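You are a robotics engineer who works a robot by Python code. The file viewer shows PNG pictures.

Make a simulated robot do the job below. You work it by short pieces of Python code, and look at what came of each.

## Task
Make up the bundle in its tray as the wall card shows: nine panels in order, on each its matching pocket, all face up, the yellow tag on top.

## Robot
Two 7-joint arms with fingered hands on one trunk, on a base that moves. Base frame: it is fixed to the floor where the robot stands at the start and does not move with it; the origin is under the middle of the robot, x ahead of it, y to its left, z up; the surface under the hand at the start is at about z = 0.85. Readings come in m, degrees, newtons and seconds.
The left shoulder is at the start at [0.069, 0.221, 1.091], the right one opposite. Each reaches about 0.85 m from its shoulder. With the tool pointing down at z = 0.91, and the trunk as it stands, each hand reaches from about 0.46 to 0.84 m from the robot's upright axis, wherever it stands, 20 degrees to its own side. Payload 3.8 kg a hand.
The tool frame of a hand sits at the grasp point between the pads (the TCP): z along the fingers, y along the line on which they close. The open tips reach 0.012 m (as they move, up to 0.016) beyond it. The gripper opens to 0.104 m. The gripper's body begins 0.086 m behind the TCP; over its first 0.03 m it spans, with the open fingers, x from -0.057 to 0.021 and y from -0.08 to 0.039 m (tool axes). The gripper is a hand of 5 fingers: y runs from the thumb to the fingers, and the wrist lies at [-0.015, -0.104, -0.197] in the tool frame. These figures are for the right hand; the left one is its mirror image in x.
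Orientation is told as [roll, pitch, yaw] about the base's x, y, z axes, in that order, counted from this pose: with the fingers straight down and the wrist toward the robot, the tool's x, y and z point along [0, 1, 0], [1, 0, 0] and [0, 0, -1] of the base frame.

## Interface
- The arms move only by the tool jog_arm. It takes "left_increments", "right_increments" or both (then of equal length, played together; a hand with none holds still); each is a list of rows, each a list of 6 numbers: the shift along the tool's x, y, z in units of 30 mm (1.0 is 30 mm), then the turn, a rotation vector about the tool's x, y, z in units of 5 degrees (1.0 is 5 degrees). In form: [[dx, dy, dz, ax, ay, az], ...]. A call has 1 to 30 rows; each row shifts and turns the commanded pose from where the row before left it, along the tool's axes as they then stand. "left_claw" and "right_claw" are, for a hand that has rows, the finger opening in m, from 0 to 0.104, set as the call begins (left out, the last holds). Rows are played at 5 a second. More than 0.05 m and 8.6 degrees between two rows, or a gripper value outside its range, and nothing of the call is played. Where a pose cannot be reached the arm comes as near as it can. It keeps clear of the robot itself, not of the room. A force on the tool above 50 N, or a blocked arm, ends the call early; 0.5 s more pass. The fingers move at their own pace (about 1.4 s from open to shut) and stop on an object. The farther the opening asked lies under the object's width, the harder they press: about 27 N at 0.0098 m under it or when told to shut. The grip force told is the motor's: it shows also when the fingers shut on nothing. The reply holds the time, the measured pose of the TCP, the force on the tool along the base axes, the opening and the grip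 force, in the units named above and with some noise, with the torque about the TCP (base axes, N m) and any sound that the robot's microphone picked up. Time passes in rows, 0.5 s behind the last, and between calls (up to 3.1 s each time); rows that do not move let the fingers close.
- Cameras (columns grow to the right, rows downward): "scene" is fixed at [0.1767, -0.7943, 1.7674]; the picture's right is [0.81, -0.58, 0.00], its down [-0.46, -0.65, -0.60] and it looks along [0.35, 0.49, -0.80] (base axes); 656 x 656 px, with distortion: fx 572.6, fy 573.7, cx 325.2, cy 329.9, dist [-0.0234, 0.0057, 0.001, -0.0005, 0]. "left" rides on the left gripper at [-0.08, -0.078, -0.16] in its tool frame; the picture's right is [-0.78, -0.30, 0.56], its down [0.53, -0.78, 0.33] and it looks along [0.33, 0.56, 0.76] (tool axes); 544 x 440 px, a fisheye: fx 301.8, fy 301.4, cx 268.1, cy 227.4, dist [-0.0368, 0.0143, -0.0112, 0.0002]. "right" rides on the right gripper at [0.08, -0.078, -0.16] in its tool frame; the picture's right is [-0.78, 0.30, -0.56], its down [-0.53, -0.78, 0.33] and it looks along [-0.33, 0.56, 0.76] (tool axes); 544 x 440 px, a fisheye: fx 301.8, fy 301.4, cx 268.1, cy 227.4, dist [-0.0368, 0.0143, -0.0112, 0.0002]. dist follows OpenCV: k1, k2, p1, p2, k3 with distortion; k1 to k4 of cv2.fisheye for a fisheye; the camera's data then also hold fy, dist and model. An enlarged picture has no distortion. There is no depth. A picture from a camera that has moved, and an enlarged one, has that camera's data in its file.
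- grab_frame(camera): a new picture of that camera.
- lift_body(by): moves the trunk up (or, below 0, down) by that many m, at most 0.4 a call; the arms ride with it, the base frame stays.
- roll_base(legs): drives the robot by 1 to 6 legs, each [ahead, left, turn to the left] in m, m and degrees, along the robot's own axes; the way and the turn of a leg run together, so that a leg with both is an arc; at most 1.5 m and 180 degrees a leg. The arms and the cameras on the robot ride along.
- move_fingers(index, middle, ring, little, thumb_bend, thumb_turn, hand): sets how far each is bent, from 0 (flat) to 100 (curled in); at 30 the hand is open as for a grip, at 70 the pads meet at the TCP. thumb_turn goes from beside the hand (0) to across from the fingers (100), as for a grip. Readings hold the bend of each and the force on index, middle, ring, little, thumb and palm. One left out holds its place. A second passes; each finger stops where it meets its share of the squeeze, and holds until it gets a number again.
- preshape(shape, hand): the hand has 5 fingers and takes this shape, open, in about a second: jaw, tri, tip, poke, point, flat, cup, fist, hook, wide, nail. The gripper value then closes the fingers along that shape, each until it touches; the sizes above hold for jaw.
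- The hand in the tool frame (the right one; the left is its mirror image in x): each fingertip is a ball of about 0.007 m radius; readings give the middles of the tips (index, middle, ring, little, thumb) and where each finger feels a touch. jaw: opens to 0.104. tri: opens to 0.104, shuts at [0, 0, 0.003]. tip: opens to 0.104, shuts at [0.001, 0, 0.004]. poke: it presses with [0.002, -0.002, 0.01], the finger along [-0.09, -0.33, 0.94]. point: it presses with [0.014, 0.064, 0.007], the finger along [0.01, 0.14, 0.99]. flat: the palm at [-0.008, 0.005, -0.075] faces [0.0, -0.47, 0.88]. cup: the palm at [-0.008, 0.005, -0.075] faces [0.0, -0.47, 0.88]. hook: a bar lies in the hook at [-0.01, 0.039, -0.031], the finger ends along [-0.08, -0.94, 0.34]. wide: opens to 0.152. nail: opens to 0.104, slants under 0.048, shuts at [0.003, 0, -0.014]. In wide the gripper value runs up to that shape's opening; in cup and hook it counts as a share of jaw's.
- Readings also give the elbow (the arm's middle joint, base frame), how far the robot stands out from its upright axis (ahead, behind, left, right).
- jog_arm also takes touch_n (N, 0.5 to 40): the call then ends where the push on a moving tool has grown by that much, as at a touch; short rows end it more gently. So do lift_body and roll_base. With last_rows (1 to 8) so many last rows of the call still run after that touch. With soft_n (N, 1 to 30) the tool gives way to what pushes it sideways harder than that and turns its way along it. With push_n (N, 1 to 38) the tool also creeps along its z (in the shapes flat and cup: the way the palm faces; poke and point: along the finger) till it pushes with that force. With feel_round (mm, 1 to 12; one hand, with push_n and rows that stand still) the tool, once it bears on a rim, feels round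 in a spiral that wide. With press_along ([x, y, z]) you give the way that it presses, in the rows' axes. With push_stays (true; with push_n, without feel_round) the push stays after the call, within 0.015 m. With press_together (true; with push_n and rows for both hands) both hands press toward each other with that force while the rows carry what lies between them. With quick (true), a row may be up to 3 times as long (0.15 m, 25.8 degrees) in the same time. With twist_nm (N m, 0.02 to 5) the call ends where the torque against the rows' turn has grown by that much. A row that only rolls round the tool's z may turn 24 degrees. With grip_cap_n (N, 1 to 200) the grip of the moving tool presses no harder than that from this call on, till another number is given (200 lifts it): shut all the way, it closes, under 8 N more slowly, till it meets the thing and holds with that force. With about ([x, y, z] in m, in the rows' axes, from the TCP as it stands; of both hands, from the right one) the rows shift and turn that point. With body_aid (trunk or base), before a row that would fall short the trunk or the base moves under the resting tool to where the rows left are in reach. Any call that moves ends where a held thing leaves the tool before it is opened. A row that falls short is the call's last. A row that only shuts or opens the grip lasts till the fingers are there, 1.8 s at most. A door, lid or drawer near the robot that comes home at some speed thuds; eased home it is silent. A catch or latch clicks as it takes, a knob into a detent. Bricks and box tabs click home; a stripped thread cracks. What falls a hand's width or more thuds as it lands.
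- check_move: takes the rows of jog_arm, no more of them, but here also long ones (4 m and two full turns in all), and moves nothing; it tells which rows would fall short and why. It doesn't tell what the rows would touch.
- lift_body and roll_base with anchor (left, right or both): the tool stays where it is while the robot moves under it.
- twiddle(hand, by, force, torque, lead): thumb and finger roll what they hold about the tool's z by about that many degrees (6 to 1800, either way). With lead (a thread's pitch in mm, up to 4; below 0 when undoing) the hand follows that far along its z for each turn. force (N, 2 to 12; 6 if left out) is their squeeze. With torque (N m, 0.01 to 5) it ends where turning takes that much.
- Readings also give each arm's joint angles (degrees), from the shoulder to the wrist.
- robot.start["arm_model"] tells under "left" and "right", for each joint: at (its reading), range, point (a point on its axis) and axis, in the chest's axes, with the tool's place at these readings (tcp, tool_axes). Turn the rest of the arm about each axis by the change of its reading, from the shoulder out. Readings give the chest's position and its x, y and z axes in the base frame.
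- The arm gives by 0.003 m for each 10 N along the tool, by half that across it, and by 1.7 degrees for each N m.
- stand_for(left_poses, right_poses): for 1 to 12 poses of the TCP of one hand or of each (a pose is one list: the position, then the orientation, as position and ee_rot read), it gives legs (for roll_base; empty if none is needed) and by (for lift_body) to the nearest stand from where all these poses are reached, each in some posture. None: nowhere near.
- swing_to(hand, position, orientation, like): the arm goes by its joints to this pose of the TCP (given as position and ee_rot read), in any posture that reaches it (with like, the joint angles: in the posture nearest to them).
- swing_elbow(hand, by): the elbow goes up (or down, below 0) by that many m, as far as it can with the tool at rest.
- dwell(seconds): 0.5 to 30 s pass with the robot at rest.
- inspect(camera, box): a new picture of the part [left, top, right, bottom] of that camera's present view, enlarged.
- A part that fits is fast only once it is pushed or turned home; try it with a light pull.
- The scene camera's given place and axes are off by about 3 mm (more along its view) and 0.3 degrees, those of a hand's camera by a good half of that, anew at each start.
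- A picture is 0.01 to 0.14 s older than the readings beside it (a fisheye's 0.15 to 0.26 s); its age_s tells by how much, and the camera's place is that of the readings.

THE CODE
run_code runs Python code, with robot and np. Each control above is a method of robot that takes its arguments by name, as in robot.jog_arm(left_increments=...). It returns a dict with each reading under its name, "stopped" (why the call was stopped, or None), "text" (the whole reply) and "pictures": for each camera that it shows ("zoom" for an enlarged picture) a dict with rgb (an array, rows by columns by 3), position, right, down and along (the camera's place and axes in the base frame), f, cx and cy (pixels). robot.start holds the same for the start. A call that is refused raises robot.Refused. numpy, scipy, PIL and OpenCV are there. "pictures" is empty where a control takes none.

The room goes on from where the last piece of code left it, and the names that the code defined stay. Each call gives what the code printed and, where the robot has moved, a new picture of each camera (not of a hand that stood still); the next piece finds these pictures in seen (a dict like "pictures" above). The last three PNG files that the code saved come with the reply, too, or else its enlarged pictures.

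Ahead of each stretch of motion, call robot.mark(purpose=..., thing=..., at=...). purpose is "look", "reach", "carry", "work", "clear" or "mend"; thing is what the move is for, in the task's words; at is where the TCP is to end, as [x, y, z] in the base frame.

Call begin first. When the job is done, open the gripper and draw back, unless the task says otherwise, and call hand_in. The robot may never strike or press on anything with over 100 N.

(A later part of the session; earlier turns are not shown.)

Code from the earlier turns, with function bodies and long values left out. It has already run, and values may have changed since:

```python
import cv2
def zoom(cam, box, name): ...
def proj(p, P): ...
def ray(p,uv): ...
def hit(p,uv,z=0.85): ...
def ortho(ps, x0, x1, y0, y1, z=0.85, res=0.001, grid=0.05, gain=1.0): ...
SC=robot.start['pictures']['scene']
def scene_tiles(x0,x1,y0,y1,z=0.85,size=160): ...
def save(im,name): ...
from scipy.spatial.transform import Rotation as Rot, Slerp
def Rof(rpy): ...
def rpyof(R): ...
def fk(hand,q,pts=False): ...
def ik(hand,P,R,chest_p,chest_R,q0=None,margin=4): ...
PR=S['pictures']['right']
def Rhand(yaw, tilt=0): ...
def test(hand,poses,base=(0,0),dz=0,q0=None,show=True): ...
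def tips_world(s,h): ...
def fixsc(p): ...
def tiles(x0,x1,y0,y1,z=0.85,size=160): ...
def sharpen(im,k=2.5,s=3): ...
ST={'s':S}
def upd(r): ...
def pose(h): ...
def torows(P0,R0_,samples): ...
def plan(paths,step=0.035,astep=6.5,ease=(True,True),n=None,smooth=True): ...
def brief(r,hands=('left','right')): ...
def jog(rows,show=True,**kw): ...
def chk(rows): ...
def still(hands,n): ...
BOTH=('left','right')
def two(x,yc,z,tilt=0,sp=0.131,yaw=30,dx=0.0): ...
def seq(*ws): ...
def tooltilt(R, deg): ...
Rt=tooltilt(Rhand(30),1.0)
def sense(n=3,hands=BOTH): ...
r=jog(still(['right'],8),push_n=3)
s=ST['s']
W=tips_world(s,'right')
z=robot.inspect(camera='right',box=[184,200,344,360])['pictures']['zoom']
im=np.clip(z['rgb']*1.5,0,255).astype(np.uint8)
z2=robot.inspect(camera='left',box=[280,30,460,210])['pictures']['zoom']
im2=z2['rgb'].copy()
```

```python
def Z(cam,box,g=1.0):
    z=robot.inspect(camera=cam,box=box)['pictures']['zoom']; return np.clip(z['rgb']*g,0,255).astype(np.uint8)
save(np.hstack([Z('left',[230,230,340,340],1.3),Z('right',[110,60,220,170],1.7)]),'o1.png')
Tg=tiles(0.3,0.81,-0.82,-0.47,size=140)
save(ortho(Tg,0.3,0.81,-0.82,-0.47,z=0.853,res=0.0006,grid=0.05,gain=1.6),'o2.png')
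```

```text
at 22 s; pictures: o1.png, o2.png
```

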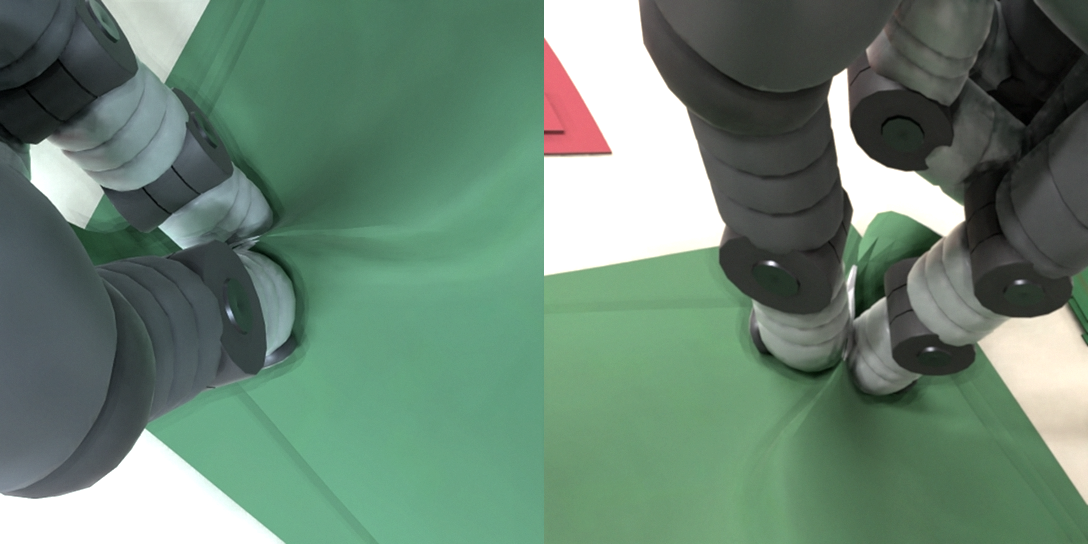

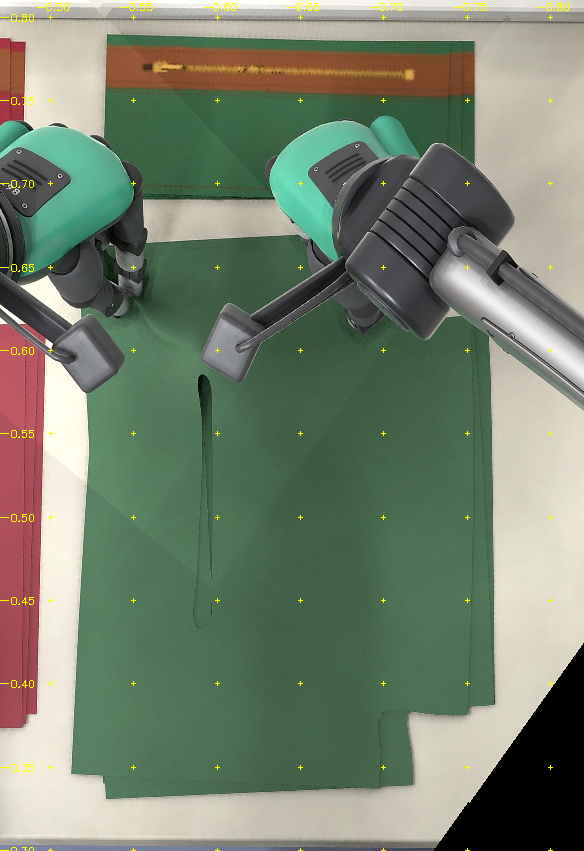

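```python
def tq(r,h):
    R=Rof(r[h+'_ee_rot']); t=R.T@np.array(r[h+'_wrist_torque']); 
    print('   ',h,'tau_x %.3f'%t[0],'Fz',r[h+'_contact_force'][2],'tips',r[h+'_fingertips'][0],r[h+'_fingertips'][4]); return t[0]
robot.mark(purpose='work',thing='green panel 1',at=[0.635,-0.678,0.862])
r=jog({'right':[[0,0,0,-0.14,0,0]]+[[0]*6]*3},push_n=3); tq(r,'right')
b=zoom('right',[204,220,324,340],'z2.png')
```

```text
t 22.9 stopped: None base [-0.0005, -0.5682, 0.2] chest z 1.0979 
  right [0.6353, -0.6765, 0.8639] [0.1, 0.2, 30.3] F [0.2, 0.9, 2.6] w 0.0276 g 0.3 ff [0.0, 0.0, 0.0, 0.0, 0.0, 0.0]
   {'left_mean force': [0.04, -0.23, 0.6], 'right_mean force': [0.3, 0.69, 1.95], "right joints allow a turn about the tool's z of": [30.0, -40.0]}
    right tau_x -0.022 Fz 2.6 tips [0.0003, 0.0207, 0.0043] [-0.001, -0.02, 0.0031]
at 23 s; pictures: scene, z2.png
```

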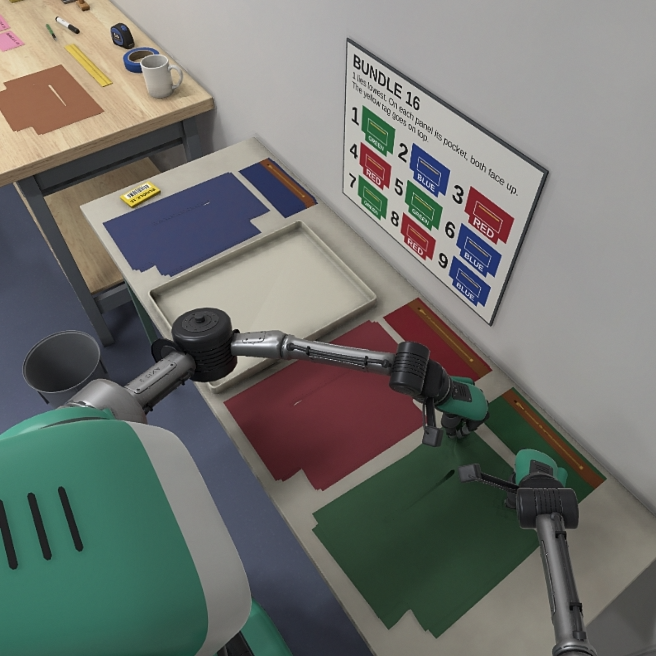

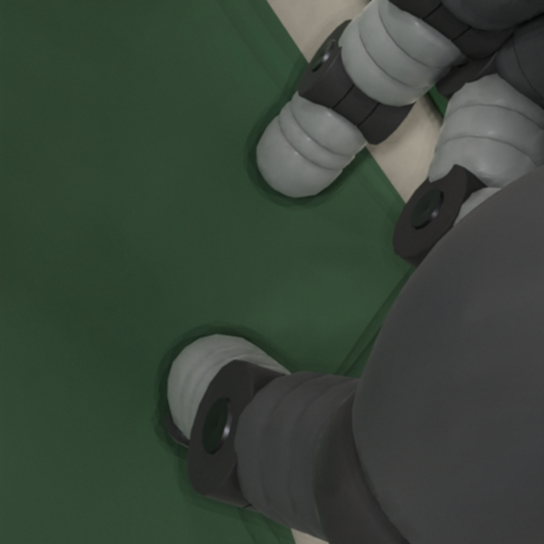

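```python
r=jog({'right':[[0,0,0,-0.06,0,0]]+[[0]*6]*5},push_n=3,right_claw=0.0); tq(r,'right')
save(np.hstack([Z('right',[204,220,324,340],1.7),Z('left',[320,70,430,180],1.3)]),'o1.png')
```

```text
t 24.1 stopped: stopped in row 4 (right hand): the held thing left the tool; the commanded pose is now the measured one base [-0.0005, -0.5682, 0.2] chest z 1.098 
  right [0.6354, -0.6763, 0.8637] [0.1, 0.1, 30.3] F [-0.7, -0.5, 3.0] w 0.0049 g 0.1 ff [0.0, 0.0, 0.0, 0.0, 0.0, 0.1]
   {'left_mean force': [-0.32, 0.16, 1.69], 'right_mean force': [0.66, -0.49, -0.01], "right joints allow a turn about the tool's z of": [30.0, -30.0], 'stopped in row 4 (right hand)': 'the held thing left the tool; the commanded pose is now the measured one'}
    right tau_x 0.022 Fz 3.0 tips [0.002, 0.0102, 0.0039] [-0.0003, -0.0073, 0.0024]
at 24 s; pictures: scene, right, o1.png
```

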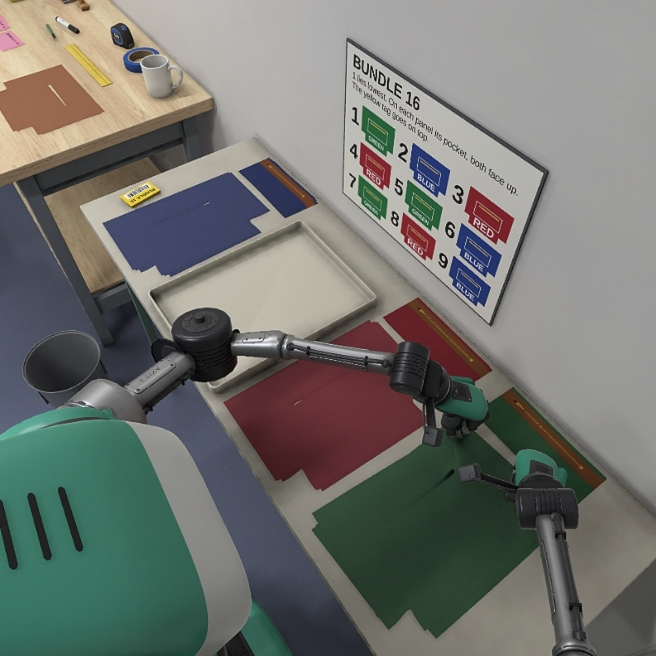

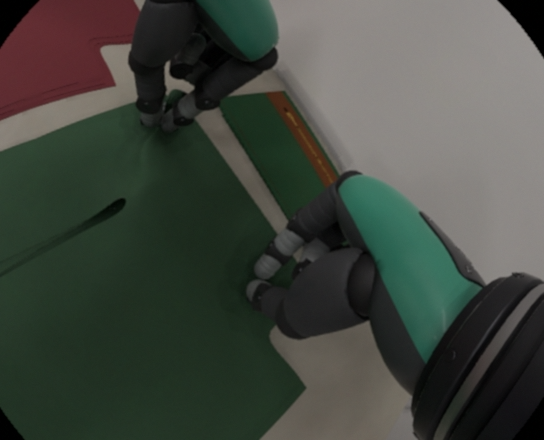

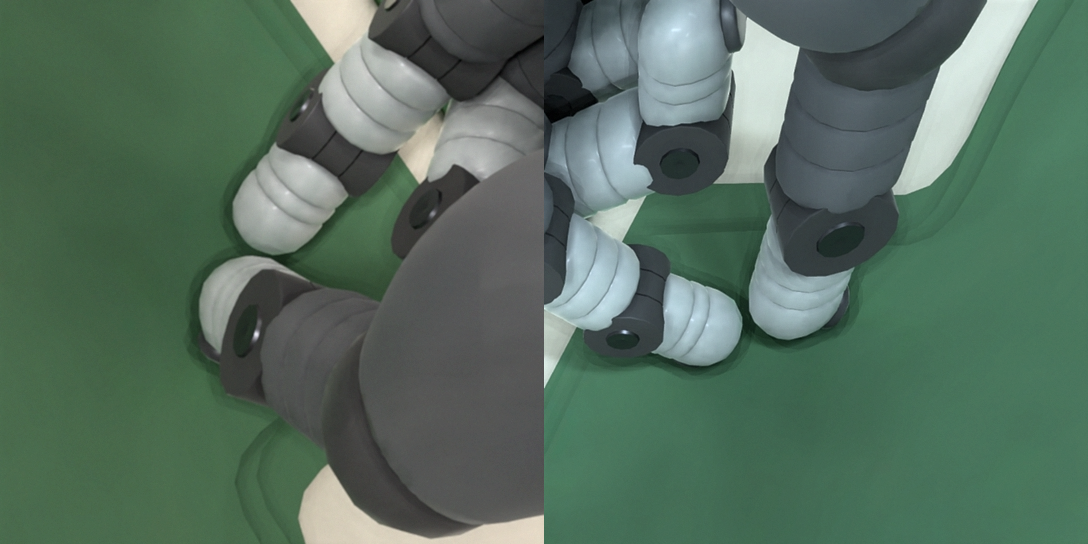

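```python
robot.mark(purpose='mend',thing='green panel 1',at=[0.63,-0.676,0.862])
r=jog(plan({'right':[([0.633,-0.676,0.870],tooltilt(Rhand(30),0.3))]},n=1))
r=jog(plan({'right':[([0.629,-0.676,0.8655],tooltilt(Rhand(30),0.4))]},n=3),right_claw=0.05)
r=jog(still(['right'],6),push_n=4); tq(r,'right')
```

```text
t 24.8 stopped: None base [-0.0005, -0.5682, 0.2] chest z 1.0979 
  right [0.633, -0.6772, 0.8668] [0.1, 0.2, 30.3] F [-0.2, 0.1, 0.0] w 0.0001 g 26.2 ff [0.1, 0.0, 0.0, 0.0, 0.0, 0.1]
   {"right joints allow a turn about the tool's z of": [40.0, -40.0]}
t 26.0 stopped: None base [-0.0005, -0.5682, 0.2] chest z 1.0979 
  right [0.63, -0.6767, 0.8675] [0.0, 0.6, 29.8] F [0.1, -0.1, -0.1] w 0.0476 g 0.2 ff [0.0, 0.0, 0.1, 0.0, 0.0, 0.0]
   {"right joints allow a turn about the tool's z of": [30.0, -40.0]}
t 27.6 stopped: None base [-0.0005, -0.5682, 0.2] chest z 1.0979 
  right [0.6304, -0.6765, 0.8626] [0.0, 0.4, 29.8] F [-0.6, -0.5, 3.8] w 0.0499 g 0.0 ff [0.0, 0.1, 0.0, 0.1, 0.0, 0.1]
   {'left_mean force': [0.09, 0.2, 1.15], 'right_mean force': [0.03, -0.01, 2.37], "right joints allow a turn about the tool's z of": [30.0, -40.0]}
    right tau_x -0.103 Fz 3.8 tips [0.0003, 0.0314, 0.004] [0.0, -0.0325, 0.0019]
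at 28 s; pictures: scene, right
```

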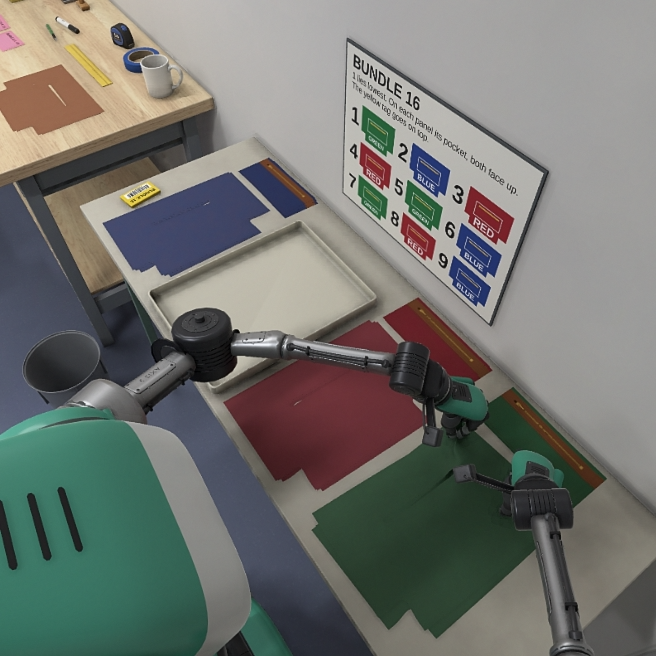

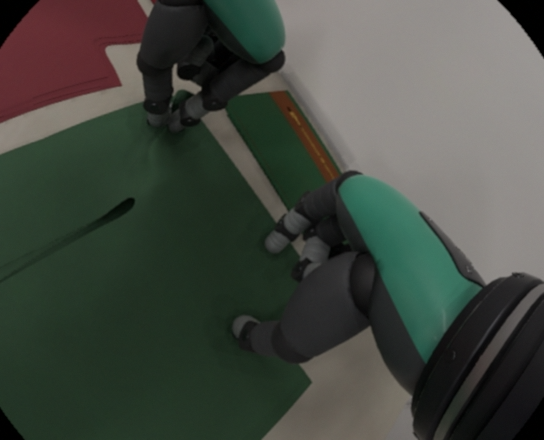

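```python
robot.mark(purpose='work',thing='green panel 1',at=[0.63,-0.676,0.862])
r=jog({'right':[[0,0,0,-0.1,0,0]]+[[0]*6]*4},push_n=4); tq(r,'right')
r=jog(still(['right'],7),push_n=4,right_claw=0.0); tq(r,'right')
save(np.hstack([Z('right',[204,220,324,340],1.7),Z('left',[320,70,430,180],1.3)]),'o1.png')
```

```text
t 29.1 stopped: None base [-0.0005, -0.5682, 0.2] chest z 1.0979 
  right [0.6303, -0.6763, 0.8628] [0.1, 0.2, 29.8] F [-0.3, 0.6, 3.9] w 0.0499 g 0.1 ff [0.0, 0.1, 0.1, 0.0, 0.1, 0.0]
   {'left_mean force': [0.29, -0.07, 1.04], 'right_mean force': [0.26, 0.46, 4.4], "right joints allow a turn about the tool's z of": [40.0, -40.0]}
    right tau_x 0.088 Fz 3.9 tips [0.0003, 0.0314, 0.004] [-0.0006, -0.0332, 0.0026]
t 31.1 stopped: None base [-0.0004, -0.5682, 0.2] chest z 1.0979 
  right [0.6291, -0.6762, 0.8642] [0.1, -0.1, 29.9] F [1.0, 0.5, 4.3] w 0.0019 g 0.1 ff [0.1, 0.0, 0.1, 0.0, 0.0, 0.0]
   {'left_mean force': [0.18, -0.3, 0.55], 'right_mean force': [-0.37, 0.11, 4.31], "right joints allow a turn about the tool's z of": [40.0, -40.0]}
    right tau_x -0.025 Fz 4.3 tips [0.0005, 0.0094, 0.0057] [0.0006, -0.0143, 0.003]
at 31 s; pictures: scene, right, o1.png
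```

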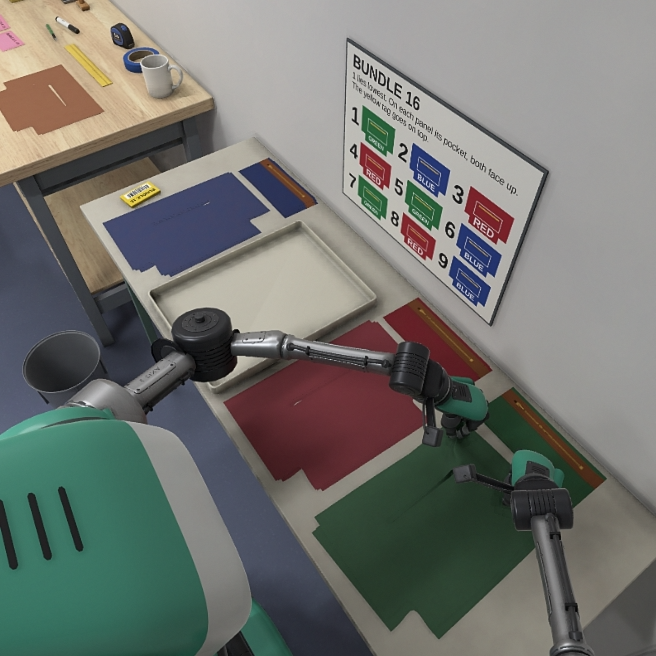

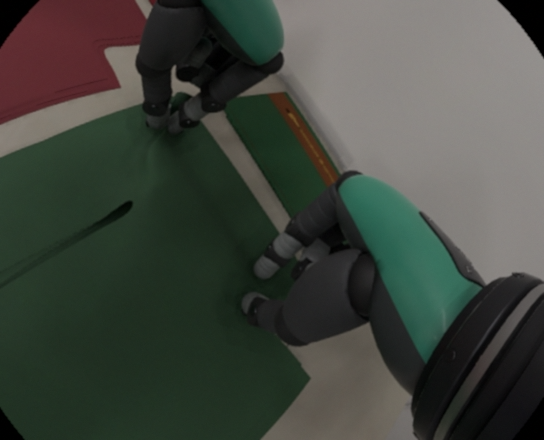

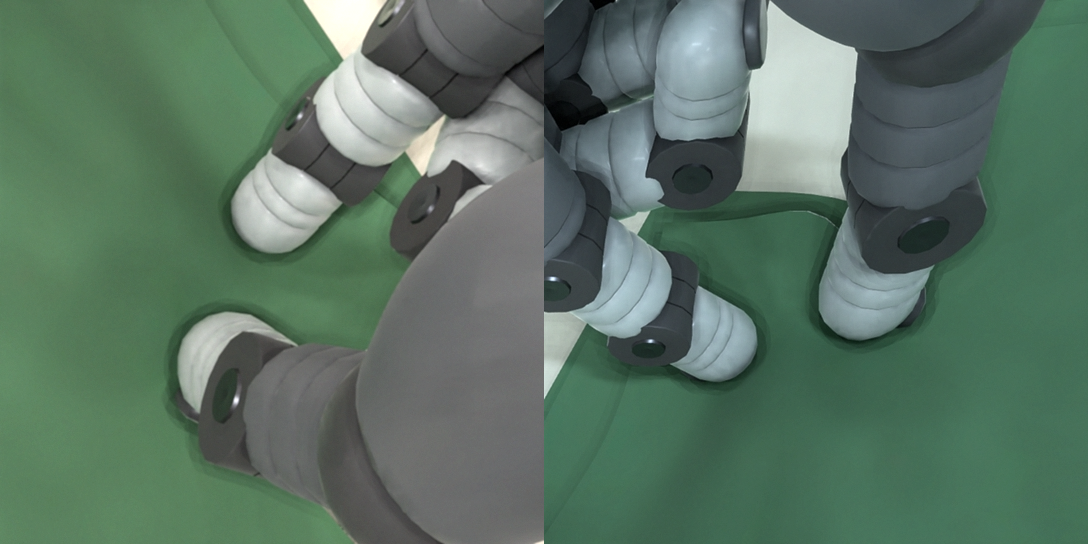

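```python
r=jog(still(['right'],4),push_n=4); tq(r,'right')
save(np.hstack([Z('right',[204,220,324,340],1.7),Z('left',[320,70,430,180],1.3)]),'o1.png')
Tg=tiles(0.3,0.81,-0.82,-0.47,size=140)
save(ortho(Tg,0.3,0.81,-0.82,-0.47,z=0.853,res=0.0006,grid=0.05,gain=1.6),'o2.png')
```

```text
t 32.4 stopped: None base [-0.0004, -0.5682, 0.2] chest z 1.0974 
  right [0.6275, -0.6763, 0.8624] [0.1, 0.3, 29.8] F [-1.2, 0.4, 0.0] w 0.0 g 27.1 ff [0.0, 0.0, 0.0, 0.0, 0.1, 0.0]
   {'left_mean force': [-0.08, 0.21, 0.51], 'right_mean force': [-1.06, -0.22, 3.65], "right joints allow a turn about the tool's z of": [40.0, -40.0]}
    right tau_x 0.014 Fz 0.0 tips [0.0055, -0.0152, -0.004] [-0.0074, 0.008, -0.0036]
at 34 s; pictures: scene, o1.png, o2.png
```

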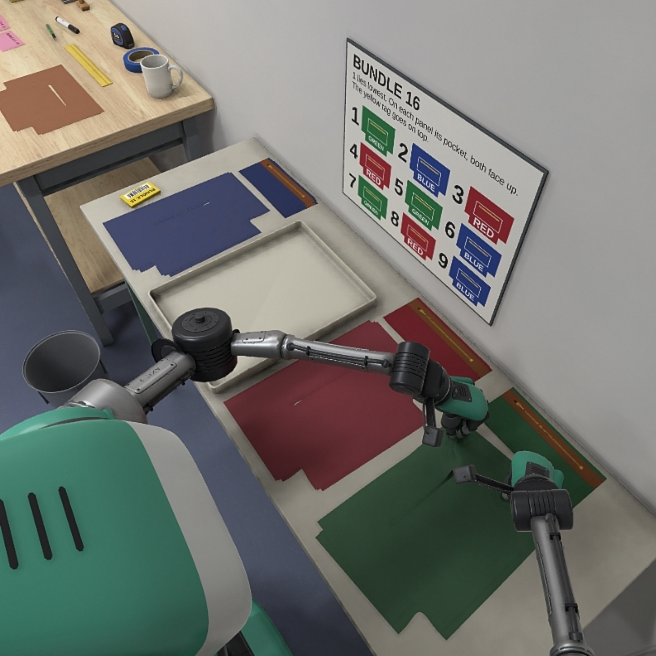

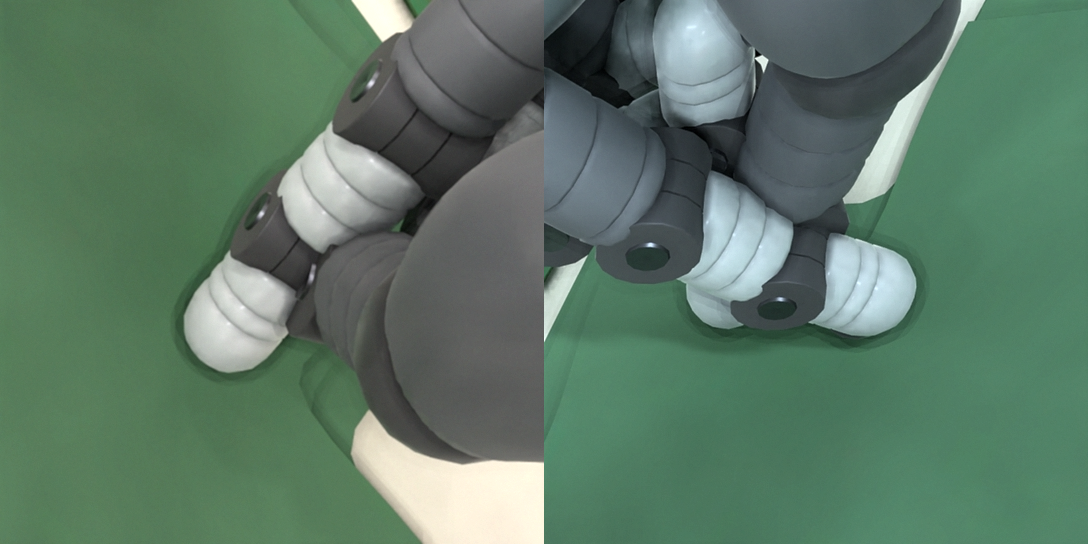

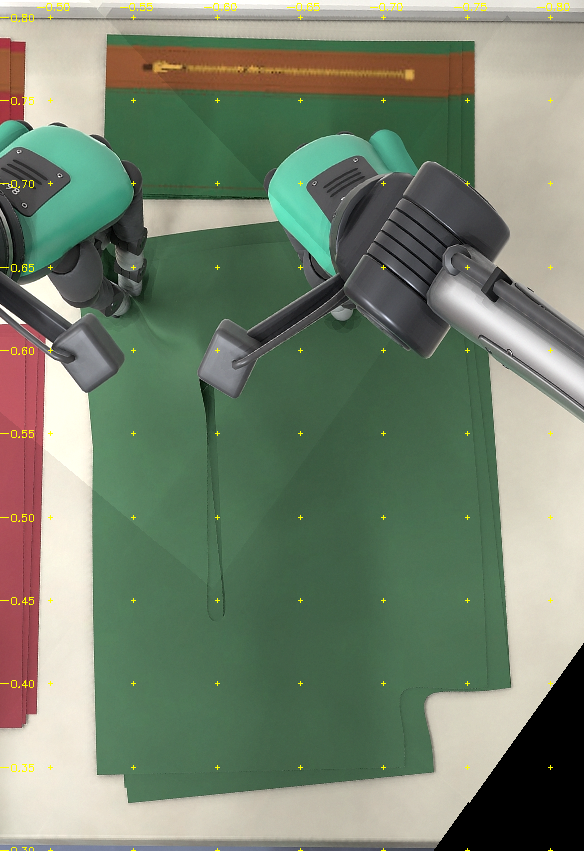

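```python
robot.mark(purpose='mend',thing='green panel 1',at=[0.625,-0.548,0.905])
PLc,RLc=pose('left')
r=jog(plan({'right':[([0.628,-0.69,0.90],Rhand(30))],'left':[(PLc+[-0.003,0,0.04],Rhand(-30))]},n=5),grip_cap_n=10)
print(r['left_fingertips'],r['right_fingertips'])
save(np.hstack([Z('left',[180,140,440,400],1.3),Z('right',[40,0,300,260],1.7)]),'o1.png')
save(Z('scene',[380,350,580,550],1.5),'o2.png')
```

```text
t 35.7 stopped: None base [-0.0005, -0.5682, 0.2] chest z 1.0975 
  right [0.6288, -0.6904, 0.9009] [0.0, 0.1, 29.8] F [-0.6, -0.3, 0.2] w 0.0 g 9.8 ff [0.0, 0.0, 0.0, 0.1, 0.0, 0.1]
  left [0.6296, -0.547, 0.905] [0.2, -0.2, -30.2] F [0.7, 0.0, 1.0] w 0.0 g 10.2 ff [0.0, 0.0, 0.0, 0.0, 0.1, 0.1]
   {"left joints allow a turn about the tool's z of": [80.0, -110.0], "right joints allow a turn about the tool's z of": [50.0, -50.0]}
[[-0.0029, 0.0046, 0.0052], [0.0087, -0.002, -0.0595], [0.025, -0.0034, -0.0662], [0.0371, -0.0061, -0.0714], [-0.0009, -0.0098, 0.0045]] [[0.0027, -0.0052, 0.0003], [-0.0086, -0.0046, -0.0479], [-0.0248, -0.0068, -0.056], [-0.0358, -0.0079, -0.0626], [-0.0066, 0.0024, -0.0001]]
at 37 s; pictures: scene, right, left, o1.png, o2.png
```

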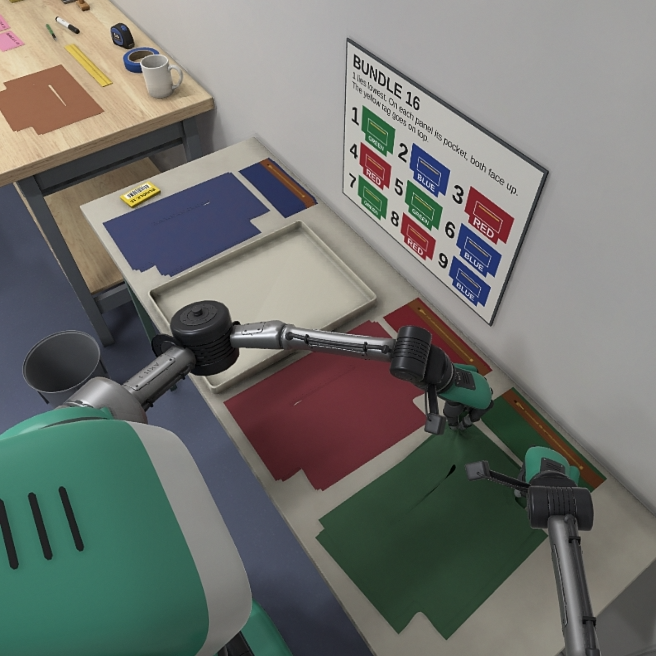

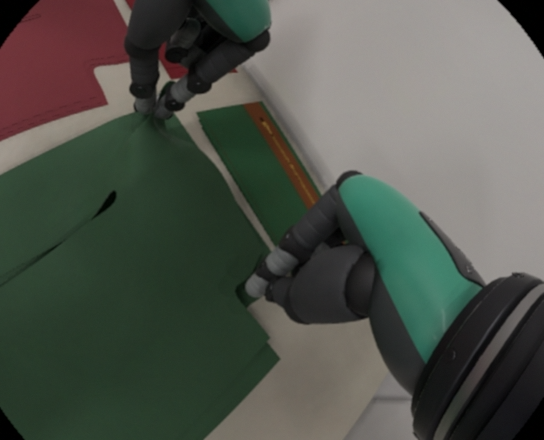

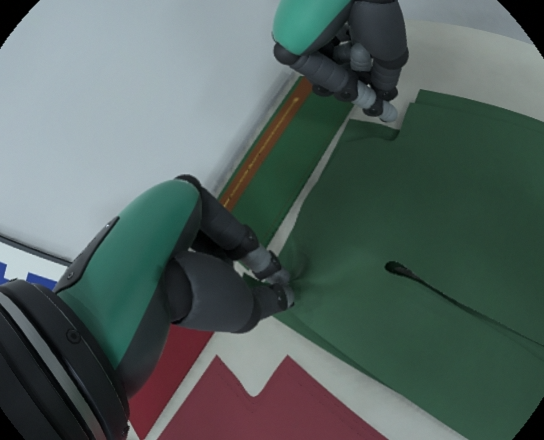

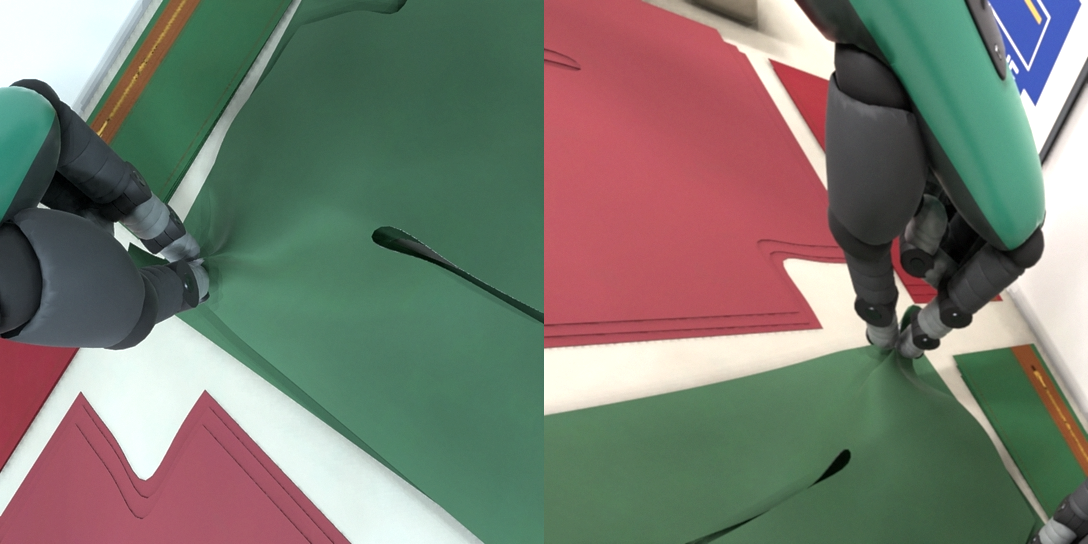

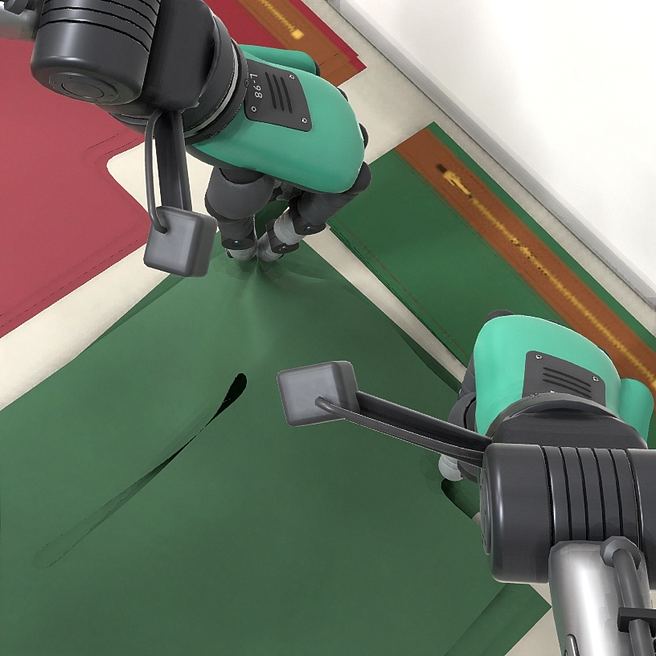

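```python
save(np.hstack([Z('left',[220,240,360,380],1.6),Z('left',[360,230,480,350],2.0)]),'o1.png')
save(np.hstack([Z('scene',[395,400,485,490],1.8),Z('scene',[470,500,580,610],1.8)]),'o2.png')
save(np.hstack([Z('right',[100,70,230,200],2.2),Z('left',[320,60,450,190],1.6)]),'o3.png')
```

```text
at 40 s; pictures: o1.png, o2.png, o3.png
```

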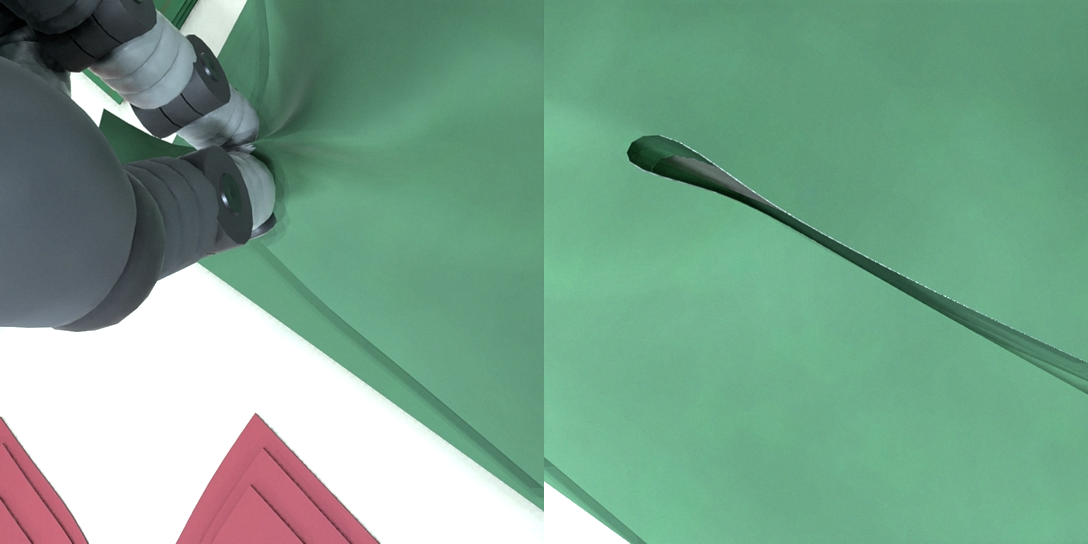

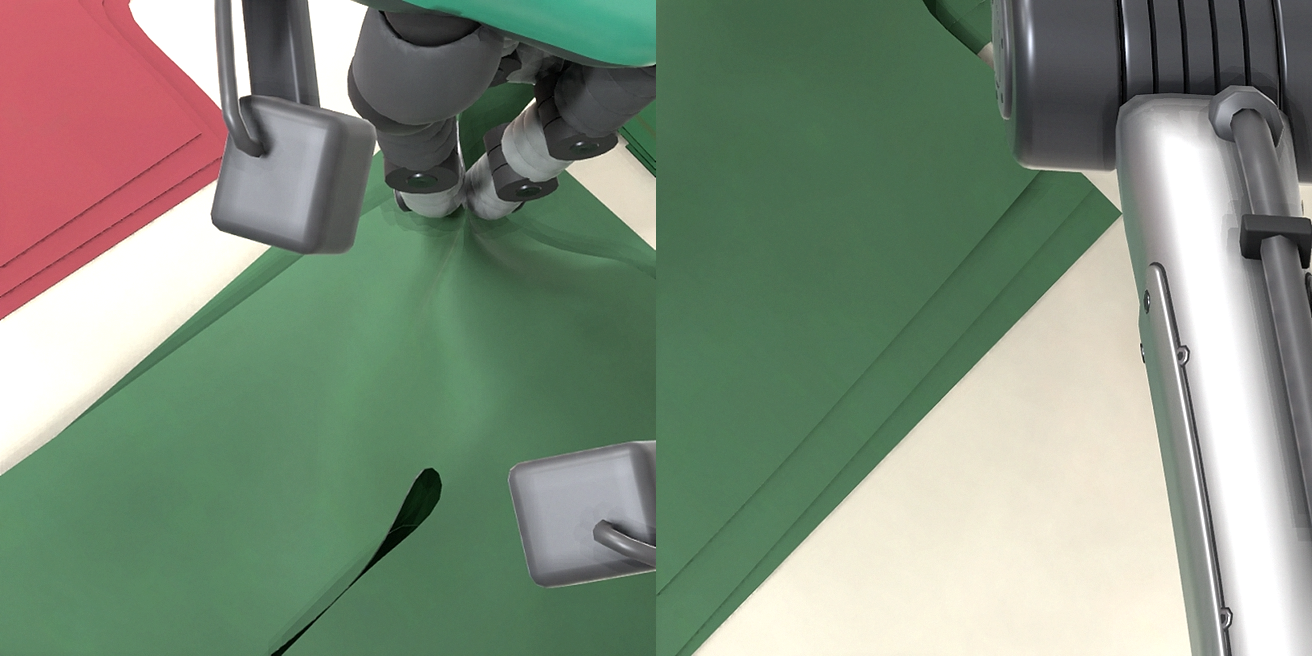

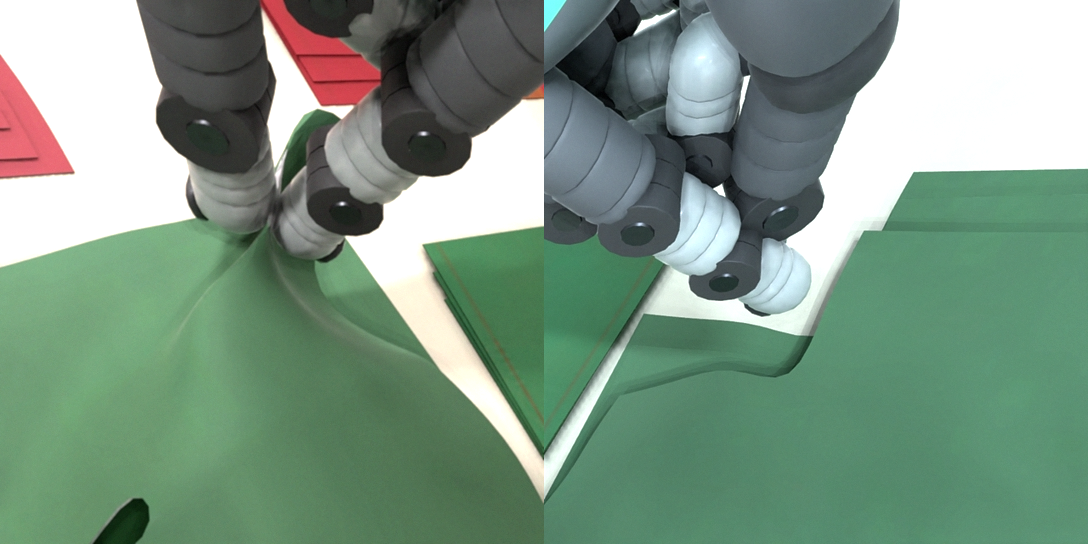

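```python
robot.mark(purpose='carry',thing='green panel 1',at=[0.53,-0.595,1.10])
rows=plan({'left':[([0.615,-0.553,0.97],Rhand(-30)),([0.53,-0.595,1.10],Rhand(-30,10))],
           'right':[([0.61,-0.78,0.94],Rhand(15)),([0.55,-0.88,1.02],Rhand(0))]},step=0.025)
print(chk(rows)[:200])
r=jog(rows,right_claw=0.06)
save(Z('scene',[280,300,620,640],1.4),'o2.png')
```

```text
every row is in reach
left fingertips at the last pose, as now bent (base frame): [[0.534, -0.601, 1.095], [0.524, -0.586, 1.158], [0.529, -0.571, 1.166], [0.533, -0.56, 1.172], [0.524, -0.591, 1.094]
t 41.8 stopped: stopped in row 4 (right hand): the arm was blocked; the commanded pose is now the measured one base [0.0029, -0.573, 0.2] chest z 1.0974 
  left [0.6271, -0.5407, 0.9236] [-0.2, 0.0, -29.8] F [-0.1, 0.5, -0.6] w 0.0 g 9.7 ff [0.1, 0.0, 0.1, 0.0, 0.0, 0.1]
  right [0.6247, -0.7147, 0.9114] [-0.1, -0.4, 25.4] F [0.8, -0.4, -0.2] w 0.0581 g 0.0 ff [0.0, 0.0, 0.1, 0.0, 0.1, 0.0]
   {"left joints allow a turn about the tool's z of": [80.0, -120.0], "right joints allow a turn about the tool's z of": [60.0, -60.0], 'the right forearm leant on something, up to 43 N': '', 'hardest press of base, trunk or arm so far': '38 N', 'stops so far': 1, 'stopped in row 4 (right hand)': 'the arm was blocked; the commanded pose is now the measured one'}
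at 42 s; hardest press of base, trunk or arm so far: 38 N; pictures: scene, right, left, o2.png
```

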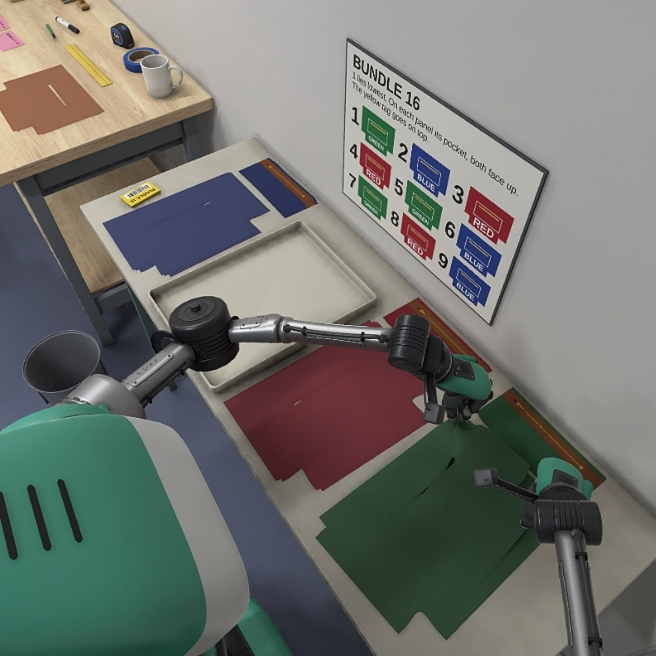

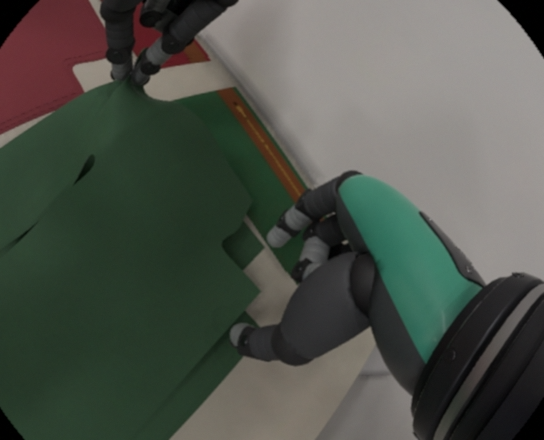

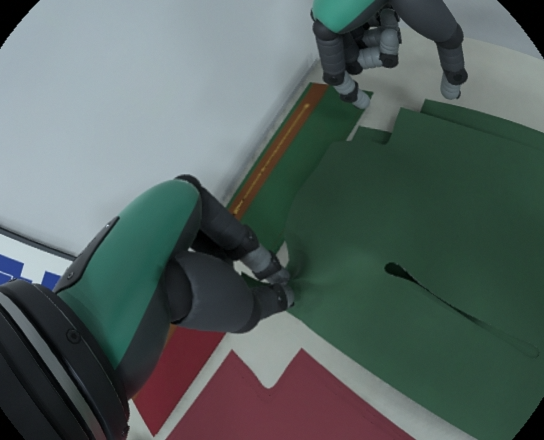

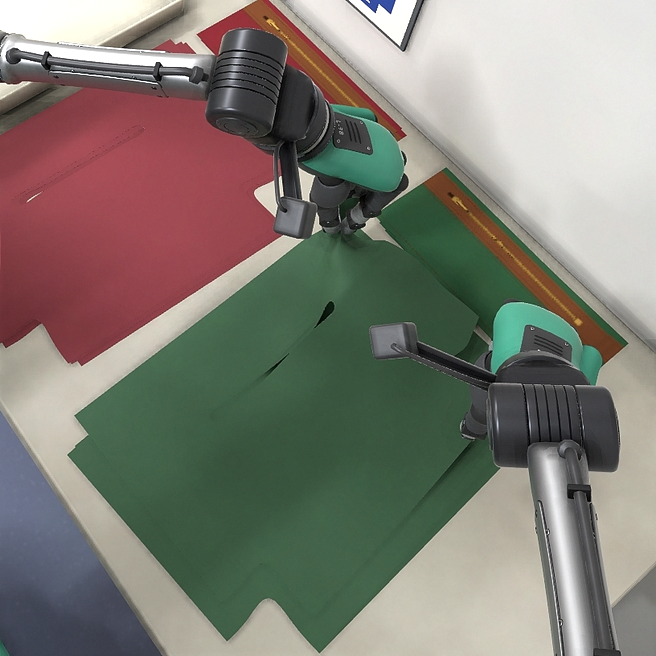

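```python
s=ST['s']; print(s['text'])
z=robot.inspect(camera='right',box=[272,168,544,440])['pictures']['zoom']
save(np.hstack([cv2.resize(np.clip(PR['rgb']*1.5,0,255).astype(np.uint8),None,fx=1.5,fy=1.5),cv2.resize(np.clip(seen['right']['rgb']*1.5,0,255).astype(np.uint8),None,fx=1.5,fy=1.5)]),'o1.png')
save(np.hstack([ortho(p,-0.3,1.1,-1.6,-0.4,z=0,res=0.002,grid=0.1,gain=1.6) for p in (PR,seen['right'],SC)]),'o2.png')
```

```text
t: 41.8
left_position: [0.6271, -0.5407, 0.9236]
left_ee_rot: [-0.2, 0.0, -29.8]
left_contact_force: [-0.1, 0.5, -0.6]
left_wrist_torque: [-0.05, 0.01, 0.0]
left_gripper_width: 0.0
left_grasp_force: 9.7
left_shape: tip
left_bend: [67.0, 100.0, 100.0, 100.0, 70.0, 100.0]
left_finger forces: [0.1, 0.0, 0.1, 0.0, 0.0, 0.1]
left_fingertips: [[-0.0044, 0.0048, 0.0055], [0.0087, -0.002, -0.0595], [0.025, -0.0034, -0.0662], [0.0371, -0.0061, -0.0714], [-0.0009, -0.0098, 0.0045]]
left_joint angles: [89.4, 27.4, -67.7, 86.2, 61.9, -71.6, 25.1]
left_elbow: [0.3351, -0.233, 1.0416]
right_position: [0.6247, -0.7147, 0.9114]
right_ee_rot: [-0.1, -0.4, 25.4]
right_contact_force: [0.8, -0.4, -0.2]
right_wrist_torque: [0.01, -0.01, -0.04]
right_gripper_width: 0.0581
right_grasp_force: 0.0
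right_shape: tip
right_bend: [47.0, 93.0, 95.0, 96.0, 49.0, 100.0]
right_finger forces: [0.0, 0.0, 0.1, 0.0, 0.1, 0.0]
right_fingertips: [[0.0001, 0.0371, 0.0039], [-0.0086, -0.0046, -0.0479], [-0.0248, -0.0068, -0.056], [-0.0358, -0.0079, -0.0626], [0.0, -0.0379, 0.0029]]
right_joint angles: [-44.9, 139.2, 48.6, 94.9, 97.8, -36.0, 26.2]
right_elbow: [0.2799, -0.964, 1.2032]
left joints allow a turn about the tool's z of: [80.0, -120.0]
right joints allow a turn about the tool's z of: [60.0, -60.0]
the right forearm leant on something, up to 43 N
trunk travel left (down, up): [-0.174, 0.283]
robot x, y, heading: [0.0029, -0.573, 0.2]
stands out: [0.68, 0.317, 0.412, 0.471]
chest position: [0.0311, -0.5649, 1.0974]
chest axes: [[0.978, 0.0037, -0.2088], [-0.0046, 1.0, -0.0041], [0.2088, 0.005, 0.9779]]
hardest press of base, trunk or arm so far: 38 N
stops so far: 1
stopped in row 4 (right hand): the arm was blocked; the commanded pose is now the measured one
at 42 s; hardest press of base, trunk or arm so far: 38 N; pictures: o1.png, o2.png
```

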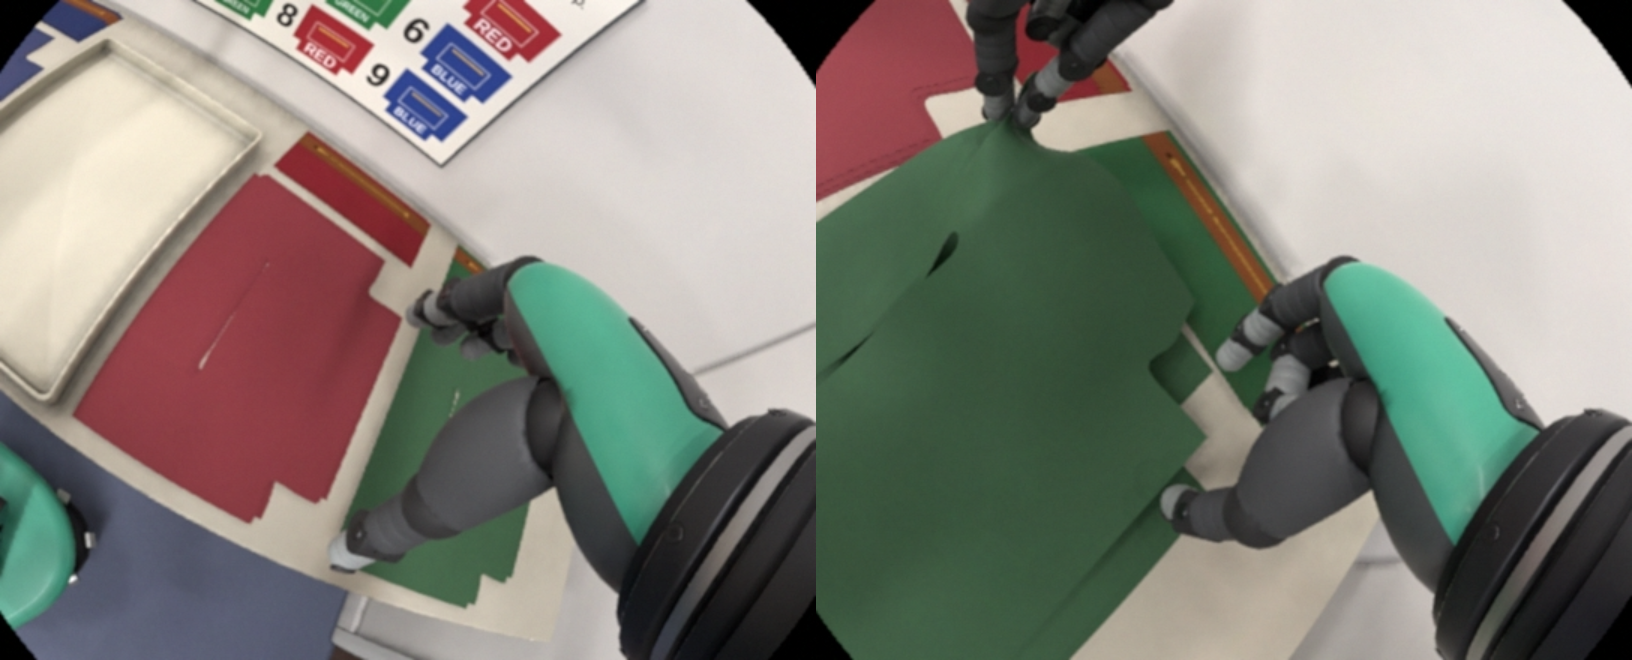

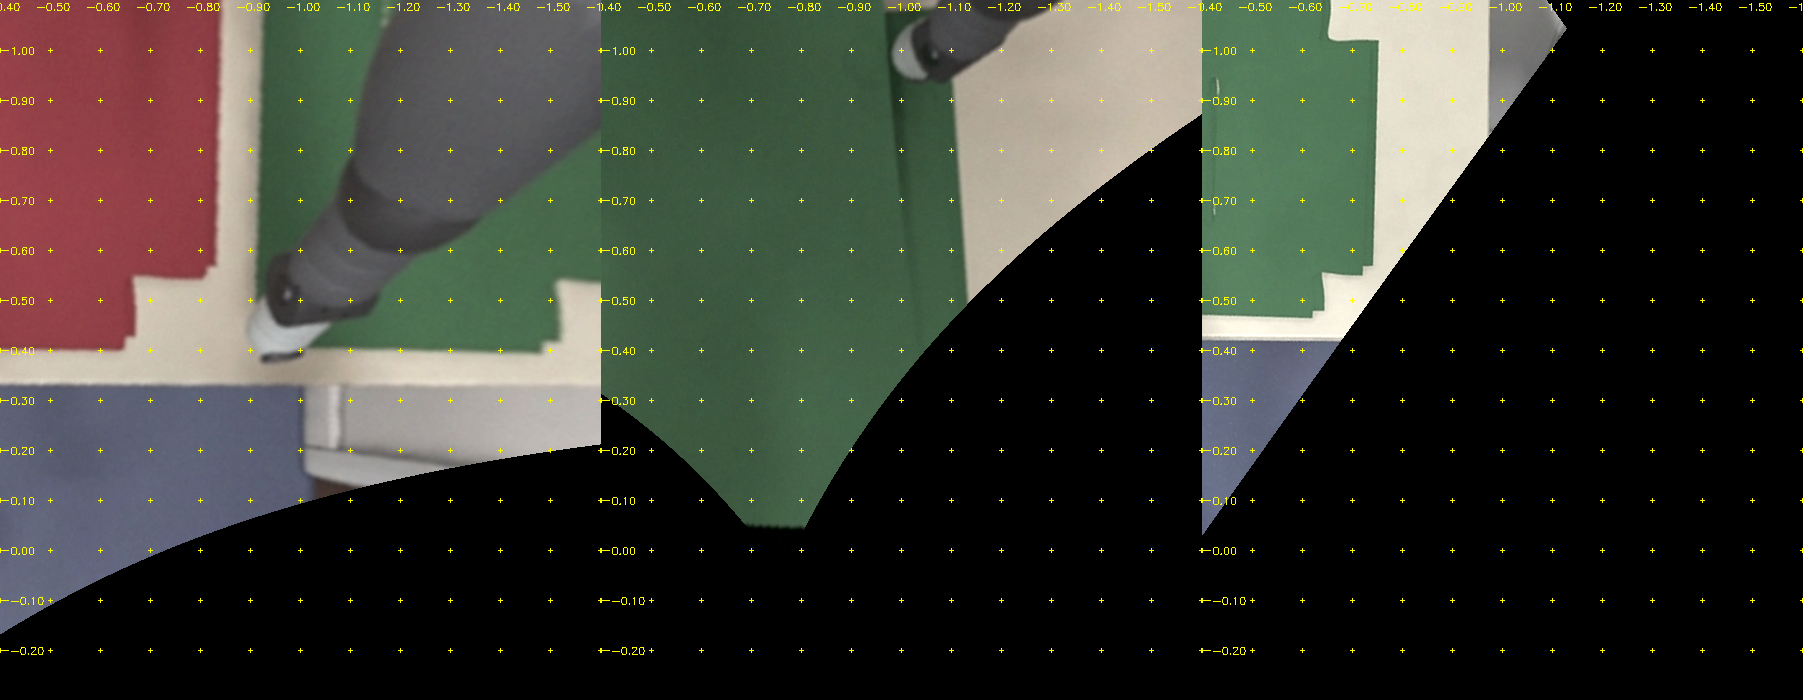

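```python
robot.mark(purpose='mend',thing='right elbow off the side wall',at=[0.625,-0.715,0.911])
r=upd(robot.roll_base(legs=[[0,0.15,0]],anchor='both')); brief(r)
print(r['right_elbow'],r['right_joint angles'],r['left_joint angles'],r['stands out'],r['left_fingertips'][0],r['left_fingertips'][4])
```

```text
t 46.0 stopped: None base [-0.0007, -0.4179, 0.2] chest z 1.0987 
  left [0.629, -0.5456, 0.9232] [0.3, -0.3, -29.9] F [0.3, -0.4, 0.3] w 0.0 g 9.9 ff [0.1, 0.0, 0.0, 0.0, 0.0, 0.0]
  right [0.624, -0.7167, 0.9111] [0.2, -0.5, 25.2] F [-0.8, 0.5, 0.1] w 0.0581 g 0.1 ff [0.0, 0.0, 0.0, 0.1, 0.0, 0.0]
   {'the right forearm leant on something, up to 28 N': '', 'hardest press of base, trunk or arm so far': '38 N', 'stops so far': 1}
[0.224, -0.879, 1.1655] [-45.9, 121.3, 49.5, 89.2, 108.5, -41.0, -2.9] [93.3, 2.2, -71.5, 65.9, 55.4, -70.4, 31.5] [0.679, 0.317, 0.334, 0.533] [-0.0044, 0.0048, 0.0055] [-0.0009, -0.0098, 0.0045]
at 46 s; hardest press of base, trunk or arm so far: 38 N; pictures: scene, right, left
```

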